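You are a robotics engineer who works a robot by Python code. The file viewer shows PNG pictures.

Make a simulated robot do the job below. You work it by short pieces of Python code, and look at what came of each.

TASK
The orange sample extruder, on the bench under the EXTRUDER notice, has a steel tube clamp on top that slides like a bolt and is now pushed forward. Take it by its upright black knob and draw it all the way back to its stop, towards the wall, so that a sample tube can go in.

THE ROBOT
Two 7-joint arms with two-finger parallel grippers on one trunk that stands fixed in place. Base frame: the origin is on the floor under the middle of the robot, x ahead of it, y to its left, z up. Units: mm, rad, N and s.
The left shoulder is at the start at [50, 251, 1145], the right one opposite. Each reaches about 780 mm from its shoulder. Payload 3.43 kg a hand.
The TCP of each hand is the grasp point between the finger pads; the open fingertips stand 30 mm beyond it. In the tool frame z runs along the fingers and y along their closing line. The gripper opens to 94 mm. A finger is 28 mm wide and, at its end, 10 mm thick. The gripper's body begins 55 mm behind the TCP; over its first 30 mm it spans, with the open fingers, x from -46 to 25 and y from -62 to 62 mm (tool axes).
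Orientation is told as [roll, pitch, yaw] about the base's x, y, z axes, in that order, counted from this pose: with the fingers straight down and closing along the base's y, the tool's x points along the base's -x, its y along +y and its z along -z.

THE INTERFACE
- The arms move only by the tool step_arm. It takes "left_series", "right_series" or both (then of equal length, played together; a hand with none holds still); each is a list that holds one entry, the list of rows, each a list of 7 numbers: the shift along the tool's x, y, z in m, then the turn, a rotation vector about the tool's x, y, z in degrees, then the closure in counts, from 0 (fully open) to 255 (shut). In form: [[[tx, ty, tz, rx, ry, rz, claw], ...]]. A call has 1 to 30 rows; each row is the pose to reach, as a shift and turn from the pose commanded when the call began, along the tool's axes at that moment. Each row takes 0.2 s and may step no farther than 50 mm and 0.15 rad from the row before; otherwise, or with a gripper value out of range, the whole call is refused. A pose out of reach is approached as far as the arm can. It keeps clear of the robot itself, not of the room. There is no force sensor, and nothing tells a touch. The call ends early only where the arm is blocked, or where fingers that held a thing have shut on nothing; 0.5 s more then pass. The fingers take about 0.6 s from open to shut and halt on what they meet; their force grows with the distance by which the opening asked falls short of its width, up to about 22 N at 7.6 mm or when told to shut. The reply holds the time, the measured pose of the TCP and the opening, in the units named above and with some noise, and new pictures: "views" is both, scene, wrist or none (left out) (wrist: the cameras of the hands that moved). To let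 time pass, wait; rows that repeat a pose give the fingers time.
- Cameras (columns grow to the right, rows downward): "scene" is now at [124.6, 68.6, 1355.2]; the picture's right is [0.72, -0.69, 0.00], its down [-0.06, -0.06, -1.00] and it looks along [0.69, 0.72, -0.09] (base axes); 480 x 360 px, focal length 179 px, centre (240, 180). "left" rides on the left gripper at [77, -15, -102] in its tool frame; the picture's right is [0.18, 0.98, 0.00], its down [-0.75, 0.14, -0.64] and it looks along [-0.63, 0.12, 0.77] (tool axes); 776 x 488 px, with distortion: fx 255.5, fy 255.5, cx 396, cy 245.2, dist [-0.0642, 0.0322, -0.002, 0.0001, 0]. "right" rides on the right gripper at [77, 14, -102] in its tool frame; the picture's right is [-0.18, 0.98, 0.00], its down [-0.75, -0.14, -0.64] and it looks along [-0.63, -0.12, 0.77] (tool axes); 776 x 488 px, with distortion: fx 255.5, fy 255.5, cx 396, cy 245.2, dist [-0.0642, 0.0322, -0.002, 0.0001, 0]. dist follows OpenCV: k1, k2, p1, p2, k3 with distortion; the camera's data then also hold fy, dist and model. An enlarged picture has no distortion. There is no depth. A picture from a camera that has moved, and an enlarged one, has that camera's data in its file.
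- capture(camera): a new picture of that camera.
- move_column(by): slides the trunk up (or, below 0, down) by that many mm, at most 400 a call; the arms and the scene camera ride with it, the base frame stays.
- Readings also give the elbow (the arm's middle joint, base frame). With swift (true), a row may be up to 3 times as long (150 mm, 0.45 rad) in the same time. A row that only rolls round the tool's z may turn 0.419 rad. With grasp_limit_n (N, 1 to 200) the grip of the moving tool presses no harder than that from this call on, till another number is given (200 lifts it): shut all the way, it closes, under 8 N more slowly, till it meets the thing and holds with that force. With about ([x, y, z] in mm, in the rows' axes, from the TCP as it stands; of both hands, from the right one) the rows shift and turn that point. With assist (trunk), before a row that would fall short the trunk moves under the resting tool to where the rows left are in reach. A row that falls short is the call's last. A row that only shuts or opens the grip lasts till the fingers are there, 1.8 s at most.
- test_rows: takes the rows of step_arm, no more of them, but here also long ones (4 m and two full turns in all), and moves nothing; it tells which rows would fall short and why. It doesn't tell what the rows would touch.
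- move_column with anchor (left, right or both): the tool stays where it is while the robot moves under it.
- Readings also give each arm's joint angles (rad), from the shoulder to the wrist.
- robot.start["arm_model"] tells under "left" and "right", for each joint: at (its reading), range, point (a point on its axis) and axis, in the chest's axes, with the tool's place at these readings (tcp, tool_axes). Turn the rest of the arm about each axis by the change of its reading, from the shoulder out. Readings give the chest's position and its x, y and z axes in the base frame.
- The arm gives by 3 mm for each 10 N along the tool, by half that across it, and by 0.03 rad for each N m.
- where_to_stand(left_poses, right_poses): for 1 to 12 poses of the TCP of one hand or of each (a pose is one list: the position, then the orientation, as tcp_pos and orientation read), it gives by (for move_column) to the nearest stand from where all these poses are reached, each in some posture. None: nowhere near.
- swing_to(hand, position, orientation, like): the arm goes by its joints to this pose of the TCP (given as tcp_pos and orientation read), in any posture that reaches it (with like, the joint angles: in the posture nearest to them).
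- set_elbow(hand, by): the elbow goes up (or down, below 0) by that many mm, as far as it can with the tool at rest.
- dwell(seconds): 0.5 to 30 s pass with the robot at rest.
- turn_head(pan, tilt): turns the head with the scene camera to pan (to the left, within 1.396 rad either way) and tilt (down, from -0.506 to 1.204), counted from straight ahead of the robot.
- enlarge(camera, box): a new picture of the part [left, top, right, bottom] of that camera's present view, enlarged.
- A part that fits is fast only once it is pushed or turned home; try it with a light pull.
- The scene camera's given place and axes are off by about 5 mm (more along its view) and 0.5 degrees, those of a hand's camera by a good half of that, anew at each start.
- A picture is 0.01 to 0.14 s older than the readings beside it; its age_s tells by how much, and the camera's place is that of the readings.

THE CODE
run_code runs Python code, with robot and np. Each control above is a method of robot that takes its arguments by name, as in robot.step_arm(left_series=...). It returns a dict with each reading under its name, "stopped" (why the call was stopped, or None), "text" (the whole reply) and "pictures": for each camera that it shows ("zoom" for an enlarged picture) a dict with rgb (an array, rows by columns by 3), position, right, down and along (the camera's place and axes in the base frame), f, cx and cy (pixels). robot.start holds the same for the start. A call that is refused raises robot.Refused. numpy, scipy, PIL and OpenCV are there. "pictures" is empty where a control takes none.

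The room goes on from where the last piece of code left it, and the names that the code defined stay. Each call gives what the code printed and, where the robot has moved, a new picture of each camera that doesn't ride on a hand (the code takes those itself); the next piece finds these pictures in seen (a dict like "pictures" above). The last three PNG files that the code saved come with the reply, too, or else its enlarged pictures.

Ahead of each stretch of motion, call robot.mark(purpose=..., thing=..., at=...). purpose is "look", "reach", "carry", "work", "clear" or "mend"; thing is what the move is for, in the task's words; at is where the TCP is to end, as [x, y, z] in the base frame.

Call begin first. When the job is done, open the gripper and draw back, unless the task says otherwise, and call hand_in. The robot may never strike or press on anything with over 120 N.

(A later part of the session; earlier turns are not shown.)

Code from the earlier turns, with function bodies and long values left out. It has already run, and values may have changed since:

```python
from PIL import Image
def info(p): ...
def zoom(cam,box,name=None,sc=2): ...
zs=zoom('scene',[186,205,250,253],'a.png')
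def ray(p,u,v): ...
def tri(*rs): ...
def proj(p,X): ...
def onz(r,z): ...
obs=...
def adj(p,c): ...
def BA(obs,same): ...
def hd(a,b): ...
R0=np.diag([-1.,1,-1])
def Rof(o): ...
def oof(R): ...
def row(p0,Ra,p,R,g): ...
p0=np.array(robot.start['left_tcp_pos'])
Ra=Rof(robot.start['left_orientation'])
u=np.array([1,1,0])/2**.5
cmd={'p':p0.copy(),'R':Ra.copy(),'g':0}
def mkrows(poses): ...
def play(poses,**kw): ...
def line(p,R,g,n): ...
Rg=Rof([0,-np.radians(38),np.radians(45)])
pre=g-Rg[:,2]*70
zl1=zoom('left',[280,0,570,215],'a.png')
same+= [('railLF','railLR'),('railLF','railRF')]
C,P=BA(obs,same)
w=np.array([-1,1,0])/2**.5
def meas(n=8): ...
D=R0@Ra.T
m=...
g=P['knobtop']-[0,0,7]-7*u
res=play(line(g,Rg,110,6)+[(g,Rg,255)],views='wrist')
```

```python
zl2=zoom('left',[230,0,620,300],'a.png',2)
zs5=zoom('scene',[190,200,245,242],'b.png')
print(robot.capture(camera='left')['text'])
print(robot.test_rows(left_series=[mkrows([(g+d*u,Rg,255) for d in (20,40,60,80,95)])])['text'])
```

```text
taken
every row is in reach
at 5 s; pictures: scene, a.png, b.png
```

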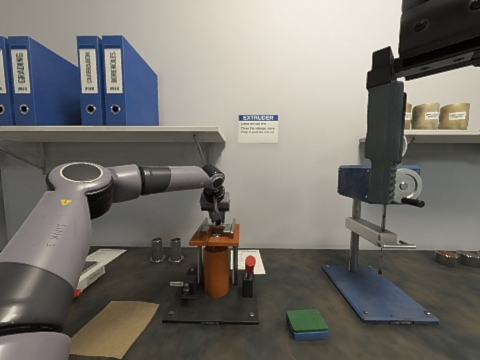

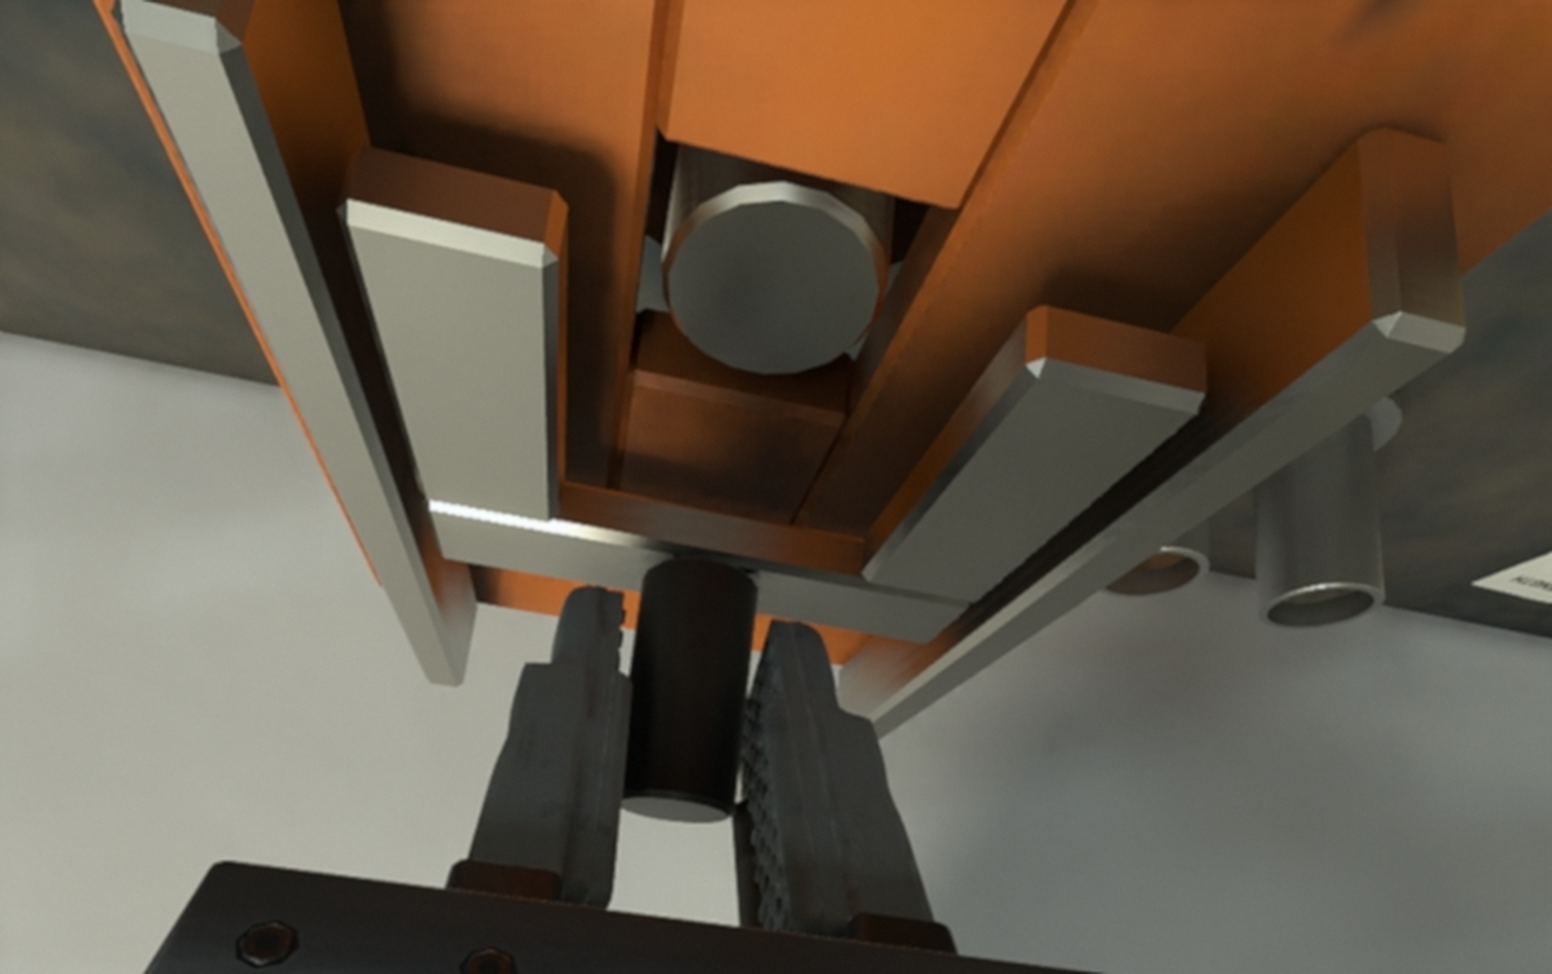

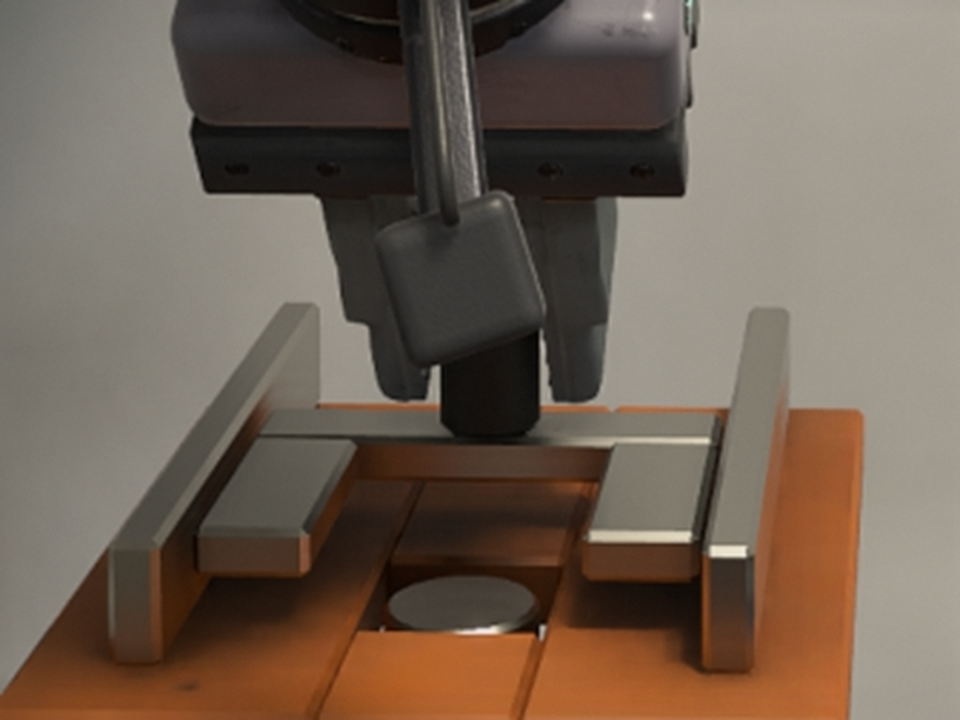

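```python
robot.mark(purpose='work',thing='tube clamp, by its black knob',at=(g+55*u).round(1).tolist())
res=play(line(g+55*u,Rg,255,9),views='wrist')
print('s',(np.array(res['left_tcp_pos'])-g)@u)
zl3=zoom('left',[230,0,620,300],'a.png',2)
zs6=zoom('scene',[186,205,250,253],'b.png')
```

```text
time_s: 7.4
left_tcp_pos: [548.1, 621.1, 1173.4]
left_orientation: [0.0, -0.66, 0.783]
left_opening: 25.9
left_joint angles: [-0.649, 2.295, 0.435, 0.976, -1.319, 1.084, -2.457]
left_elbow: [188.7, 467.7, 1294.8]
right_tcp_pos: [278.4, 28.4, 1361.1]
right_orientation: [0.004, 0.0, 0.0]
right_opening: 93.7
right_joint angles: [2.724, -0.108, -1.761, 0.904, -0.431, 2.011, -1.967]
right_elbow: [172.5, -198.3, 1411.9]
left joints allow a turn about the tool's z of: [0.524, -5.585]
trunk travel left (down, up): [-361.0, 71.0]
chest position: [-0.2, 0.0, 1144.9]
chest axes: [[1.0, 0.0, -0.0003], [0.0, 1.0, 0.0006], [0.0003, -0.0006, 1.0]]
head pan, tilt: [0.803, 0.087]
s 51.912846777074925
at 7 s; pictures: scene, a.png, b.png
```

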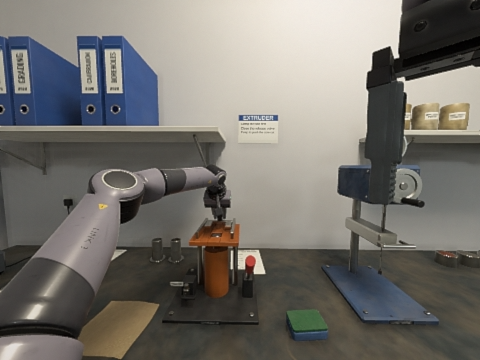

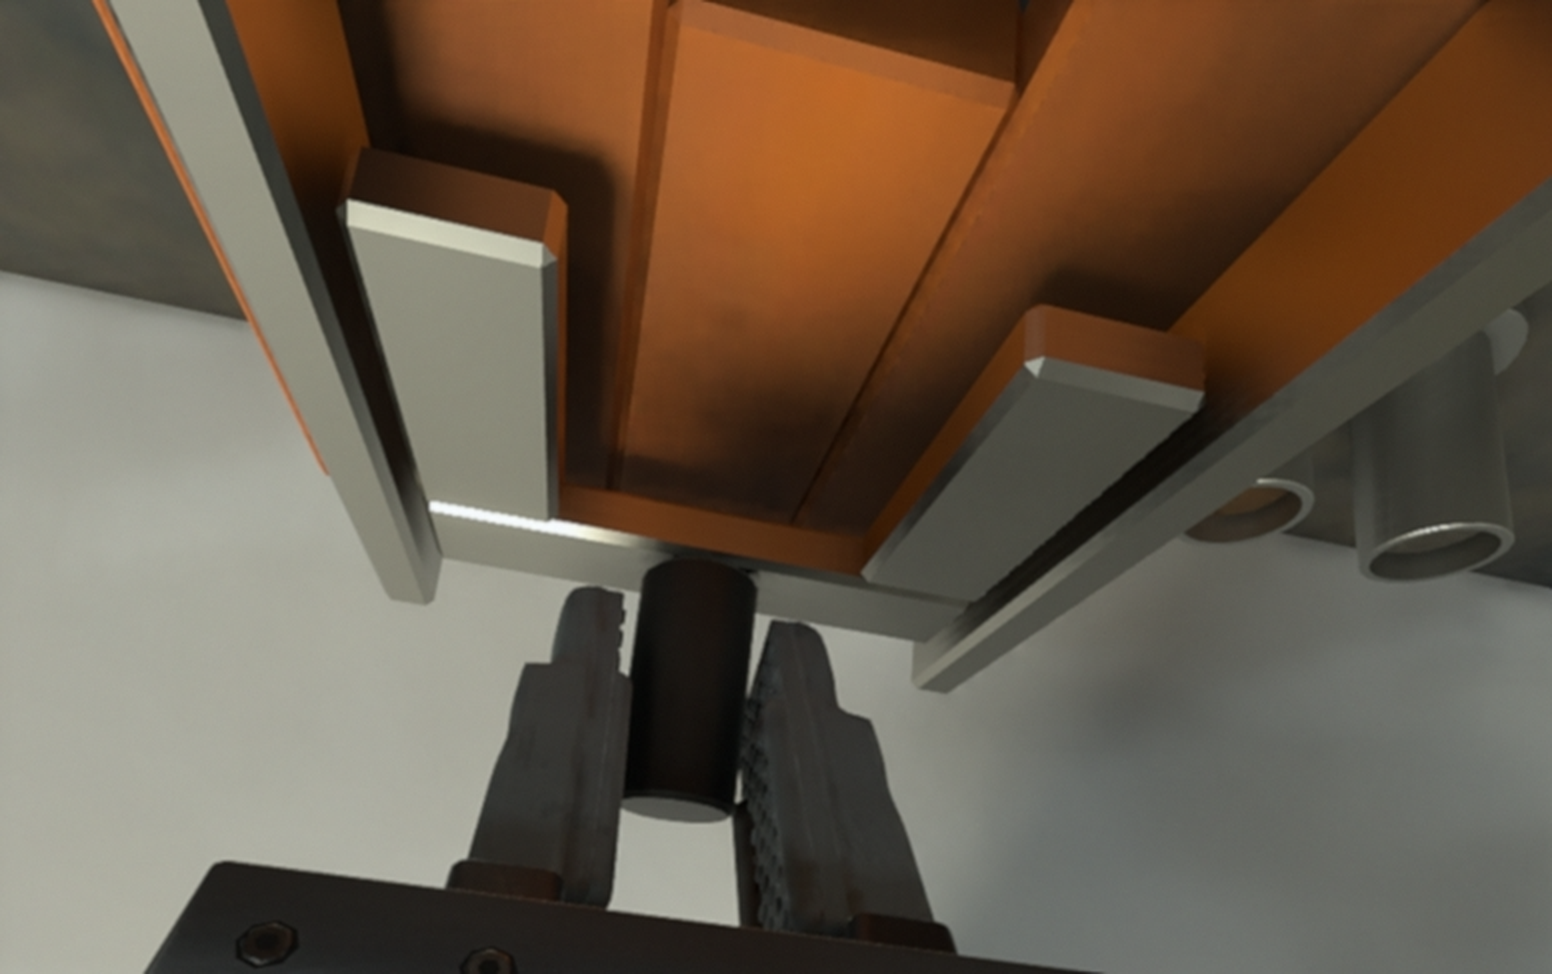

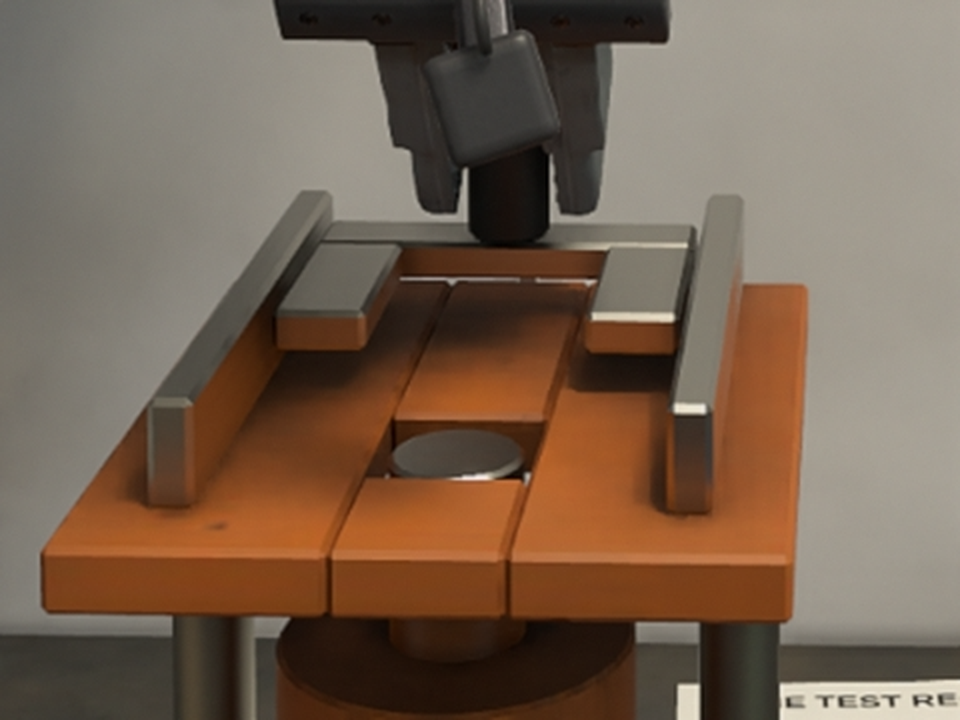

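```python
robot.mark(purpose='work',thing='tube clamp, by its black knob',at=(g+67*u).round(1).tolist())
res=play(line(g+67*u,Rg,255,4),views='wrist')
print('s',(np.array(res['left_tcp_pos'])-g)@u)
zl4=zoom('left',[230,0,620,300],'a.png',2)
zs7=zoom('scene',[186,205,250,253],'b.png')
```

```text
time_s: 8.4
left_tcp_pos: [556.0, 627.7, 1172.6]
left_orientation: [0.0, -0.658, 0.783]
left_opening: 25.9
left_joint angles: [-0.707, 2.314, 0.461, 0.89, -1.285, 1.084, -2.508]
left_elbow: [197.2, 467.3, 1291.2]
right_tcp_pos: [277.8, 29.8, 1362.2]
right_orientation: [0.004, 0.0, 0.0]
right_opening: 93.7
right_joint angles: [2.724, -0.108, -1.759, 0.904, -0.431, 2.011, -1.967]
right_elbow: [168.2, -201.1, 1410.2]
left joints allow a turn about the tool's z of: [0.524, -5.585]
trunk travel left (down, up): [-361.0, 71.0]
chest position: [0.0, -0.4, 1145.5]
chest axes: [[1.0, 0.0, 0.0003], [0.0, 1.0, 0.001], [-0.0003, -0.001, 1.0]]
head pan, tilt: [0.803, 0.087]
s 62.16589510427986
at 8 s; pictures: scene, a.png, b.png
```

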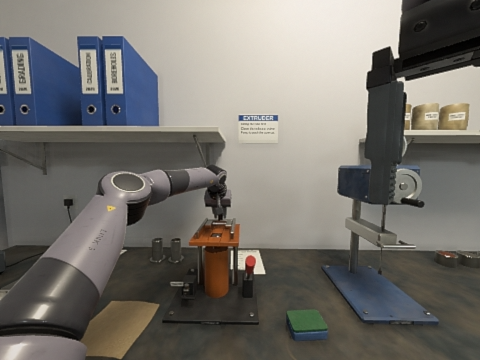

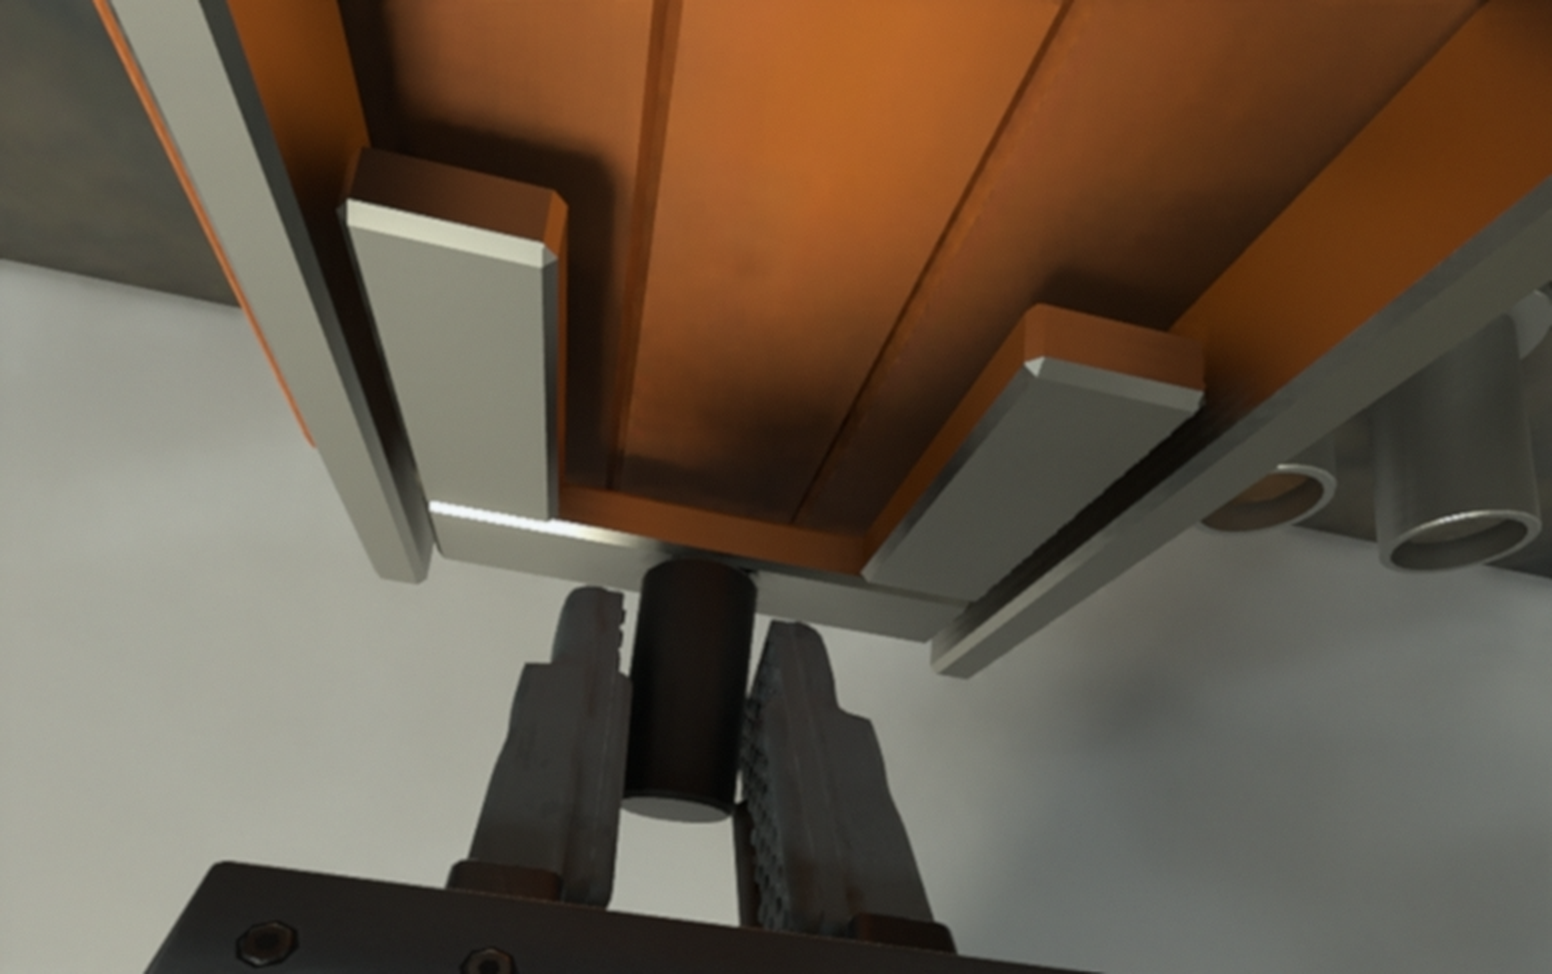

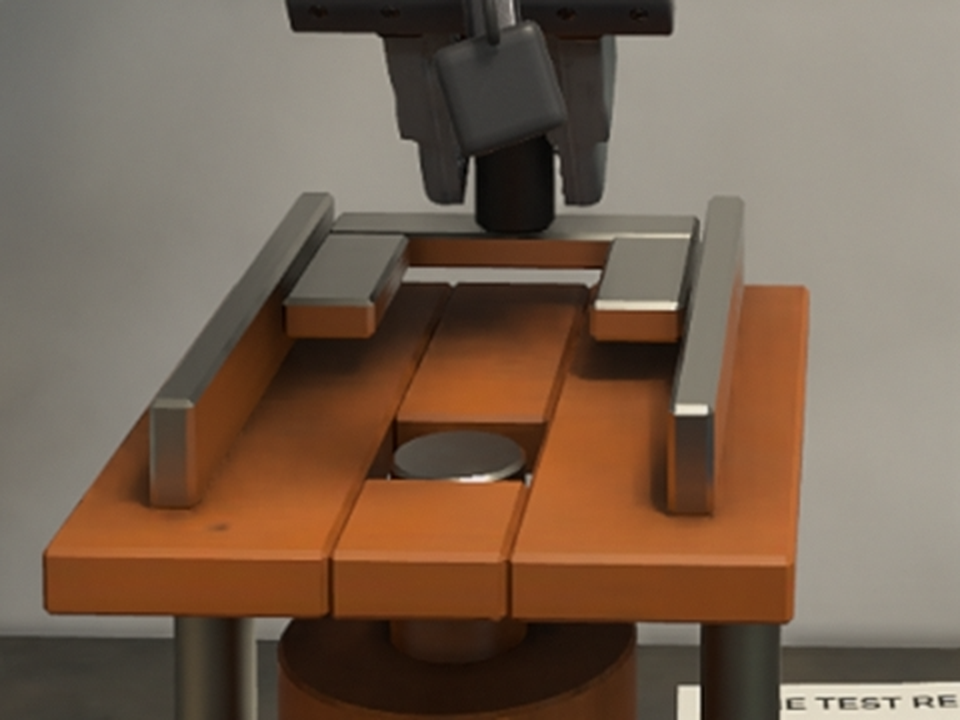

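```python
robot.mark(purpose='work',thing='tube clamp, by its black knob',at=(g+75*u).round(1).tolist())
res=play(line(g+75*u,Rg,255,3),views='wrist')
print('s',(np.array(res['left_tcp_pos'])-g)@u)
zl5=zoom('left',[230,0,620,300],'a.png',2)
zs8=zoom('scene',[186,205,250,253],'b.png')
```

```text
time_s: 9.3
left_tcp_pos: [559.8, 630.5, 1175.8]
left_orientation: [0.001, -0.658, 0.782]
left_opening: 22.0
left_joint angles: [-0.747, 2.328, 0.482, 0.822, -1.257, 1.091, -2.552]
left_elbow: [205.0, 461.4, 1288.9]
right_tcp_pos: [277.5, 27.3, 1362.1]
right_orientation: [0.004, -0.001, 0.0]
right_opening: 93.7
right_joint angles: [2.724, -0.108, -1.759, 0.904, -0.431, 2.011, -1.967]
right_elbow: [172.6, -200.4, 1412.1]
left joints allow a turn about the tool's z of: [0.349, -5.76]
trunk travel left (down, up): [-361.0, 71.0]
chest position: [-1.3, -1.4, 1146.0]
chest axes: [[1.0, 0.0, 0.001], [0.0, 1.0, 0.002], [-0.001, -0.002, 1.0]]
head pan, tilt: [0.803, 0.087]
s 66.83279986011101
at 9 s; pictures: scene, a.png, b.png
```

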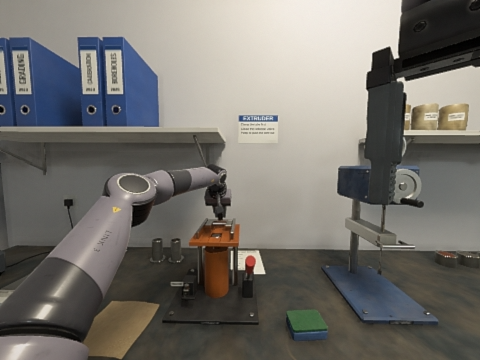

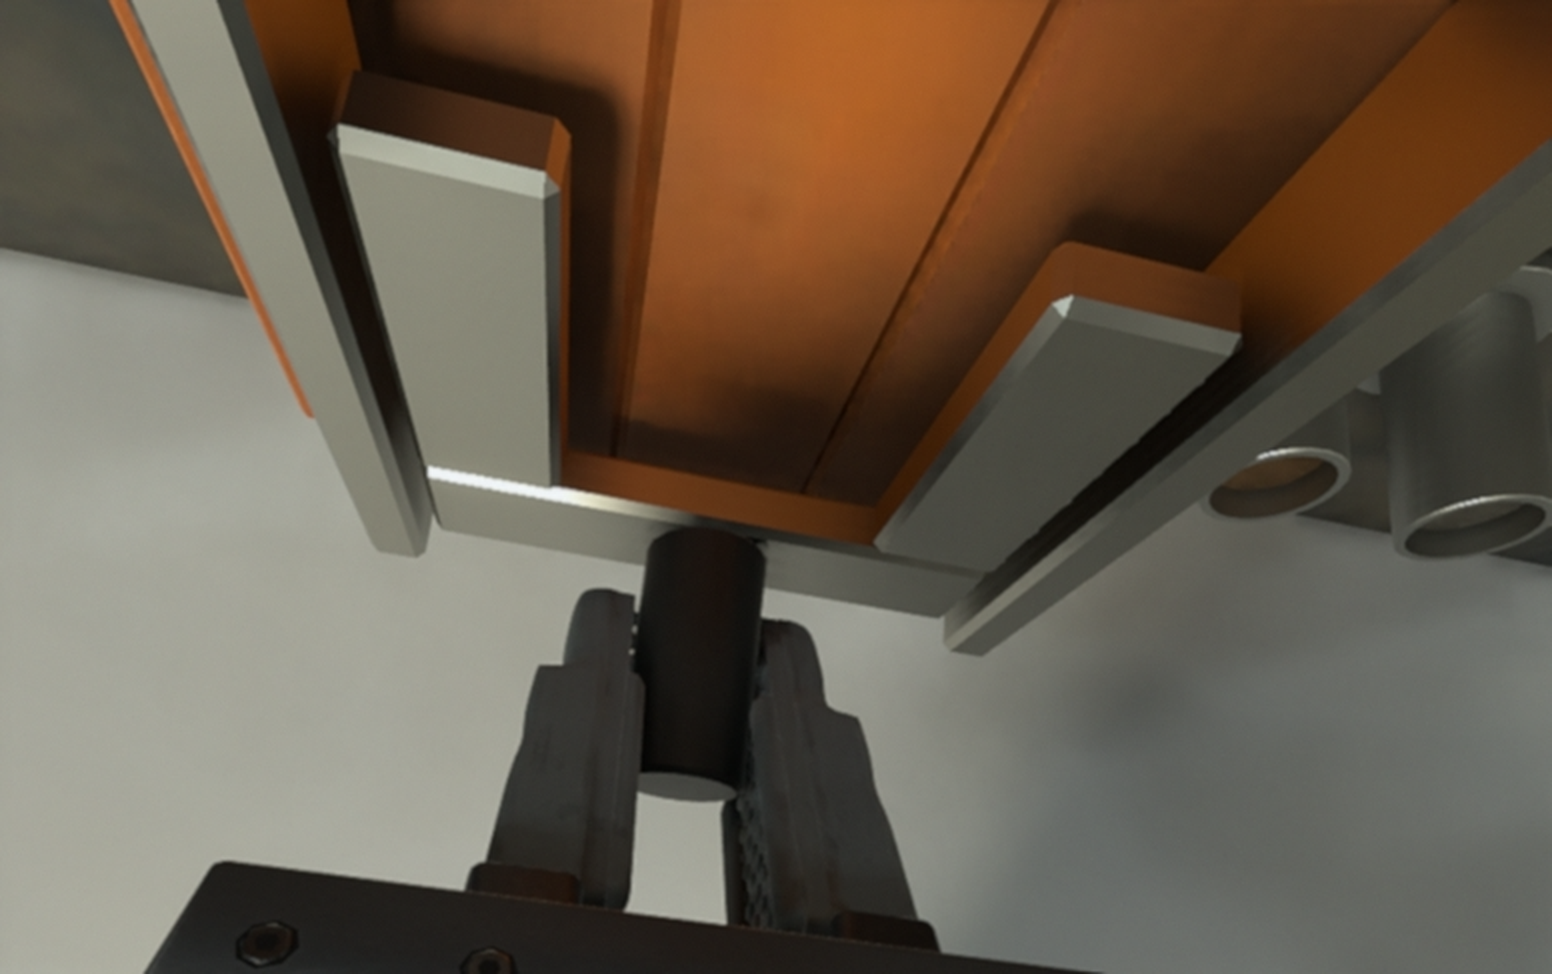

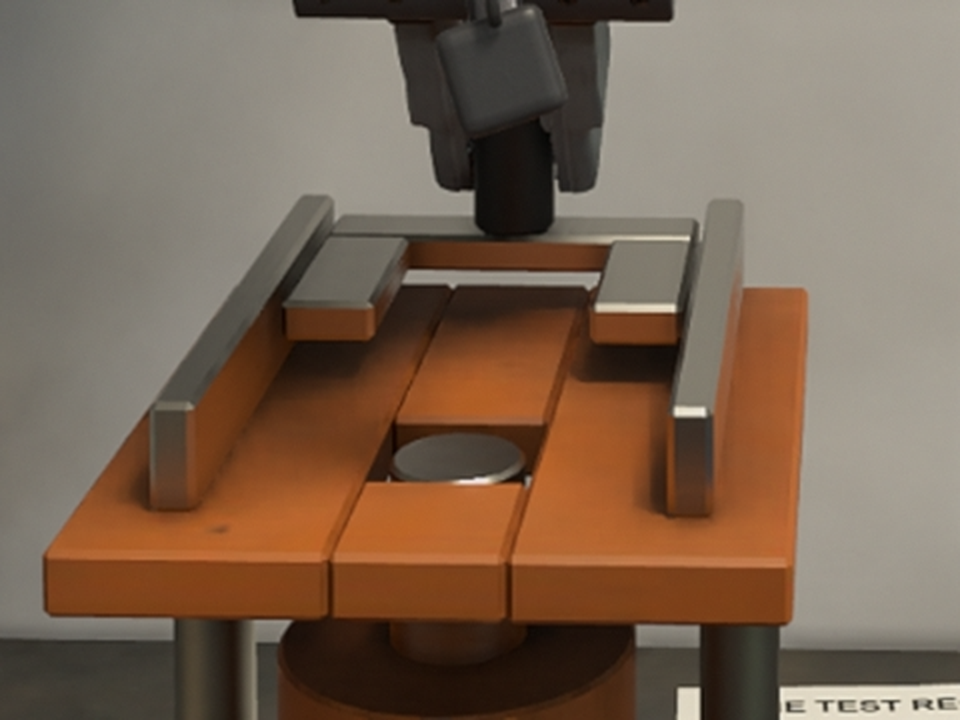

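```python
end=cmd['p']-Rg[:,2]*130-30*u
robot.mark(purpose='clear',thing='black knob of the tube clamp',at=end.round(1).tolist())
here=cmd['p'].copy(); cmd['g']=100
res=play([(here,Rg,100)]+line(end,Rg,0,7),views='wrist')
l6=res['pictures']['left']; Image.fromarray(l6['rgb']).save('a.png')
zs9=zoom('scene',[186,205,250,253],'b.png')
```

```text
time_s: 11.8
left_tcp_pos: [484.0, 557.9, 1276.8]
left_orientation: [-0.005, -0.667, 0.793]
left_opening: 92.5
left_joint angles: [-0.281, 2.327, 0.41, 1.218, -1.358, 1.346, -2.351]
left_elbow: [127.7, 461.7, 1340.3]
right_tcp_pos: [277.4, 31.5, 1363.0]
right_orientation: [0.002, 0.0, 0.0]
right_opening: 93.7
right_joint angles: [2.724, -0.108, -1.759, 0.901, -0.431, 2.012, -1.967]
right_elbow: [171.2, -199.6, 1413.2]
left joints allow a turn about the tool's z of: [0.524, -5.411]
trunk travel left (down, up): [-361.0, 71.0]
chest position: [0.7, 0.1, 1145.5]
chest axes: [[1.0, 0.0, -0.0001], [0.0, 1.0, -0.0001], [0.0001, 0.0001, 1.0]]
head pan, tilt: [0.803, 0.087]
at 12 s; pictures: scene, a.png, b.png
```

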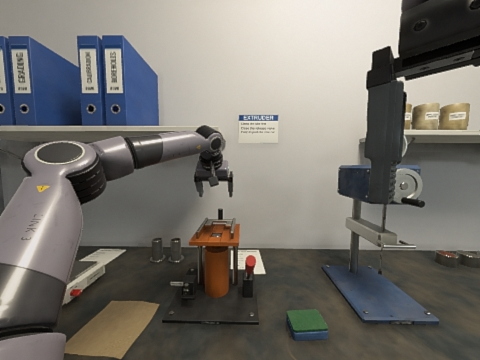

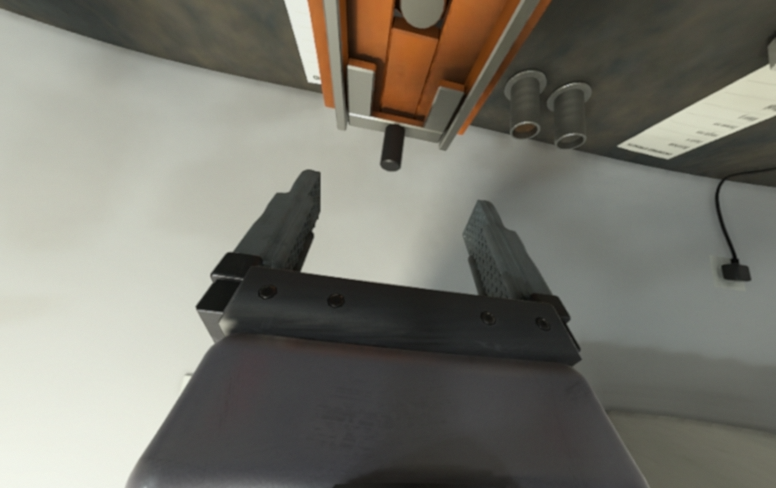

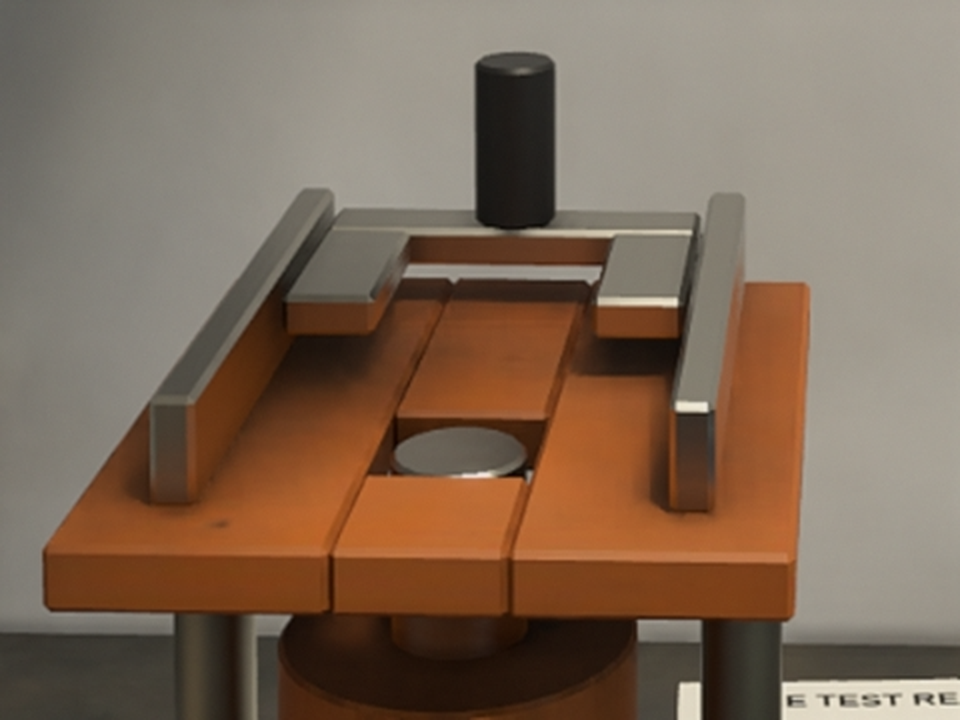

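Request:
hand_in()

```text
Handed in.
```

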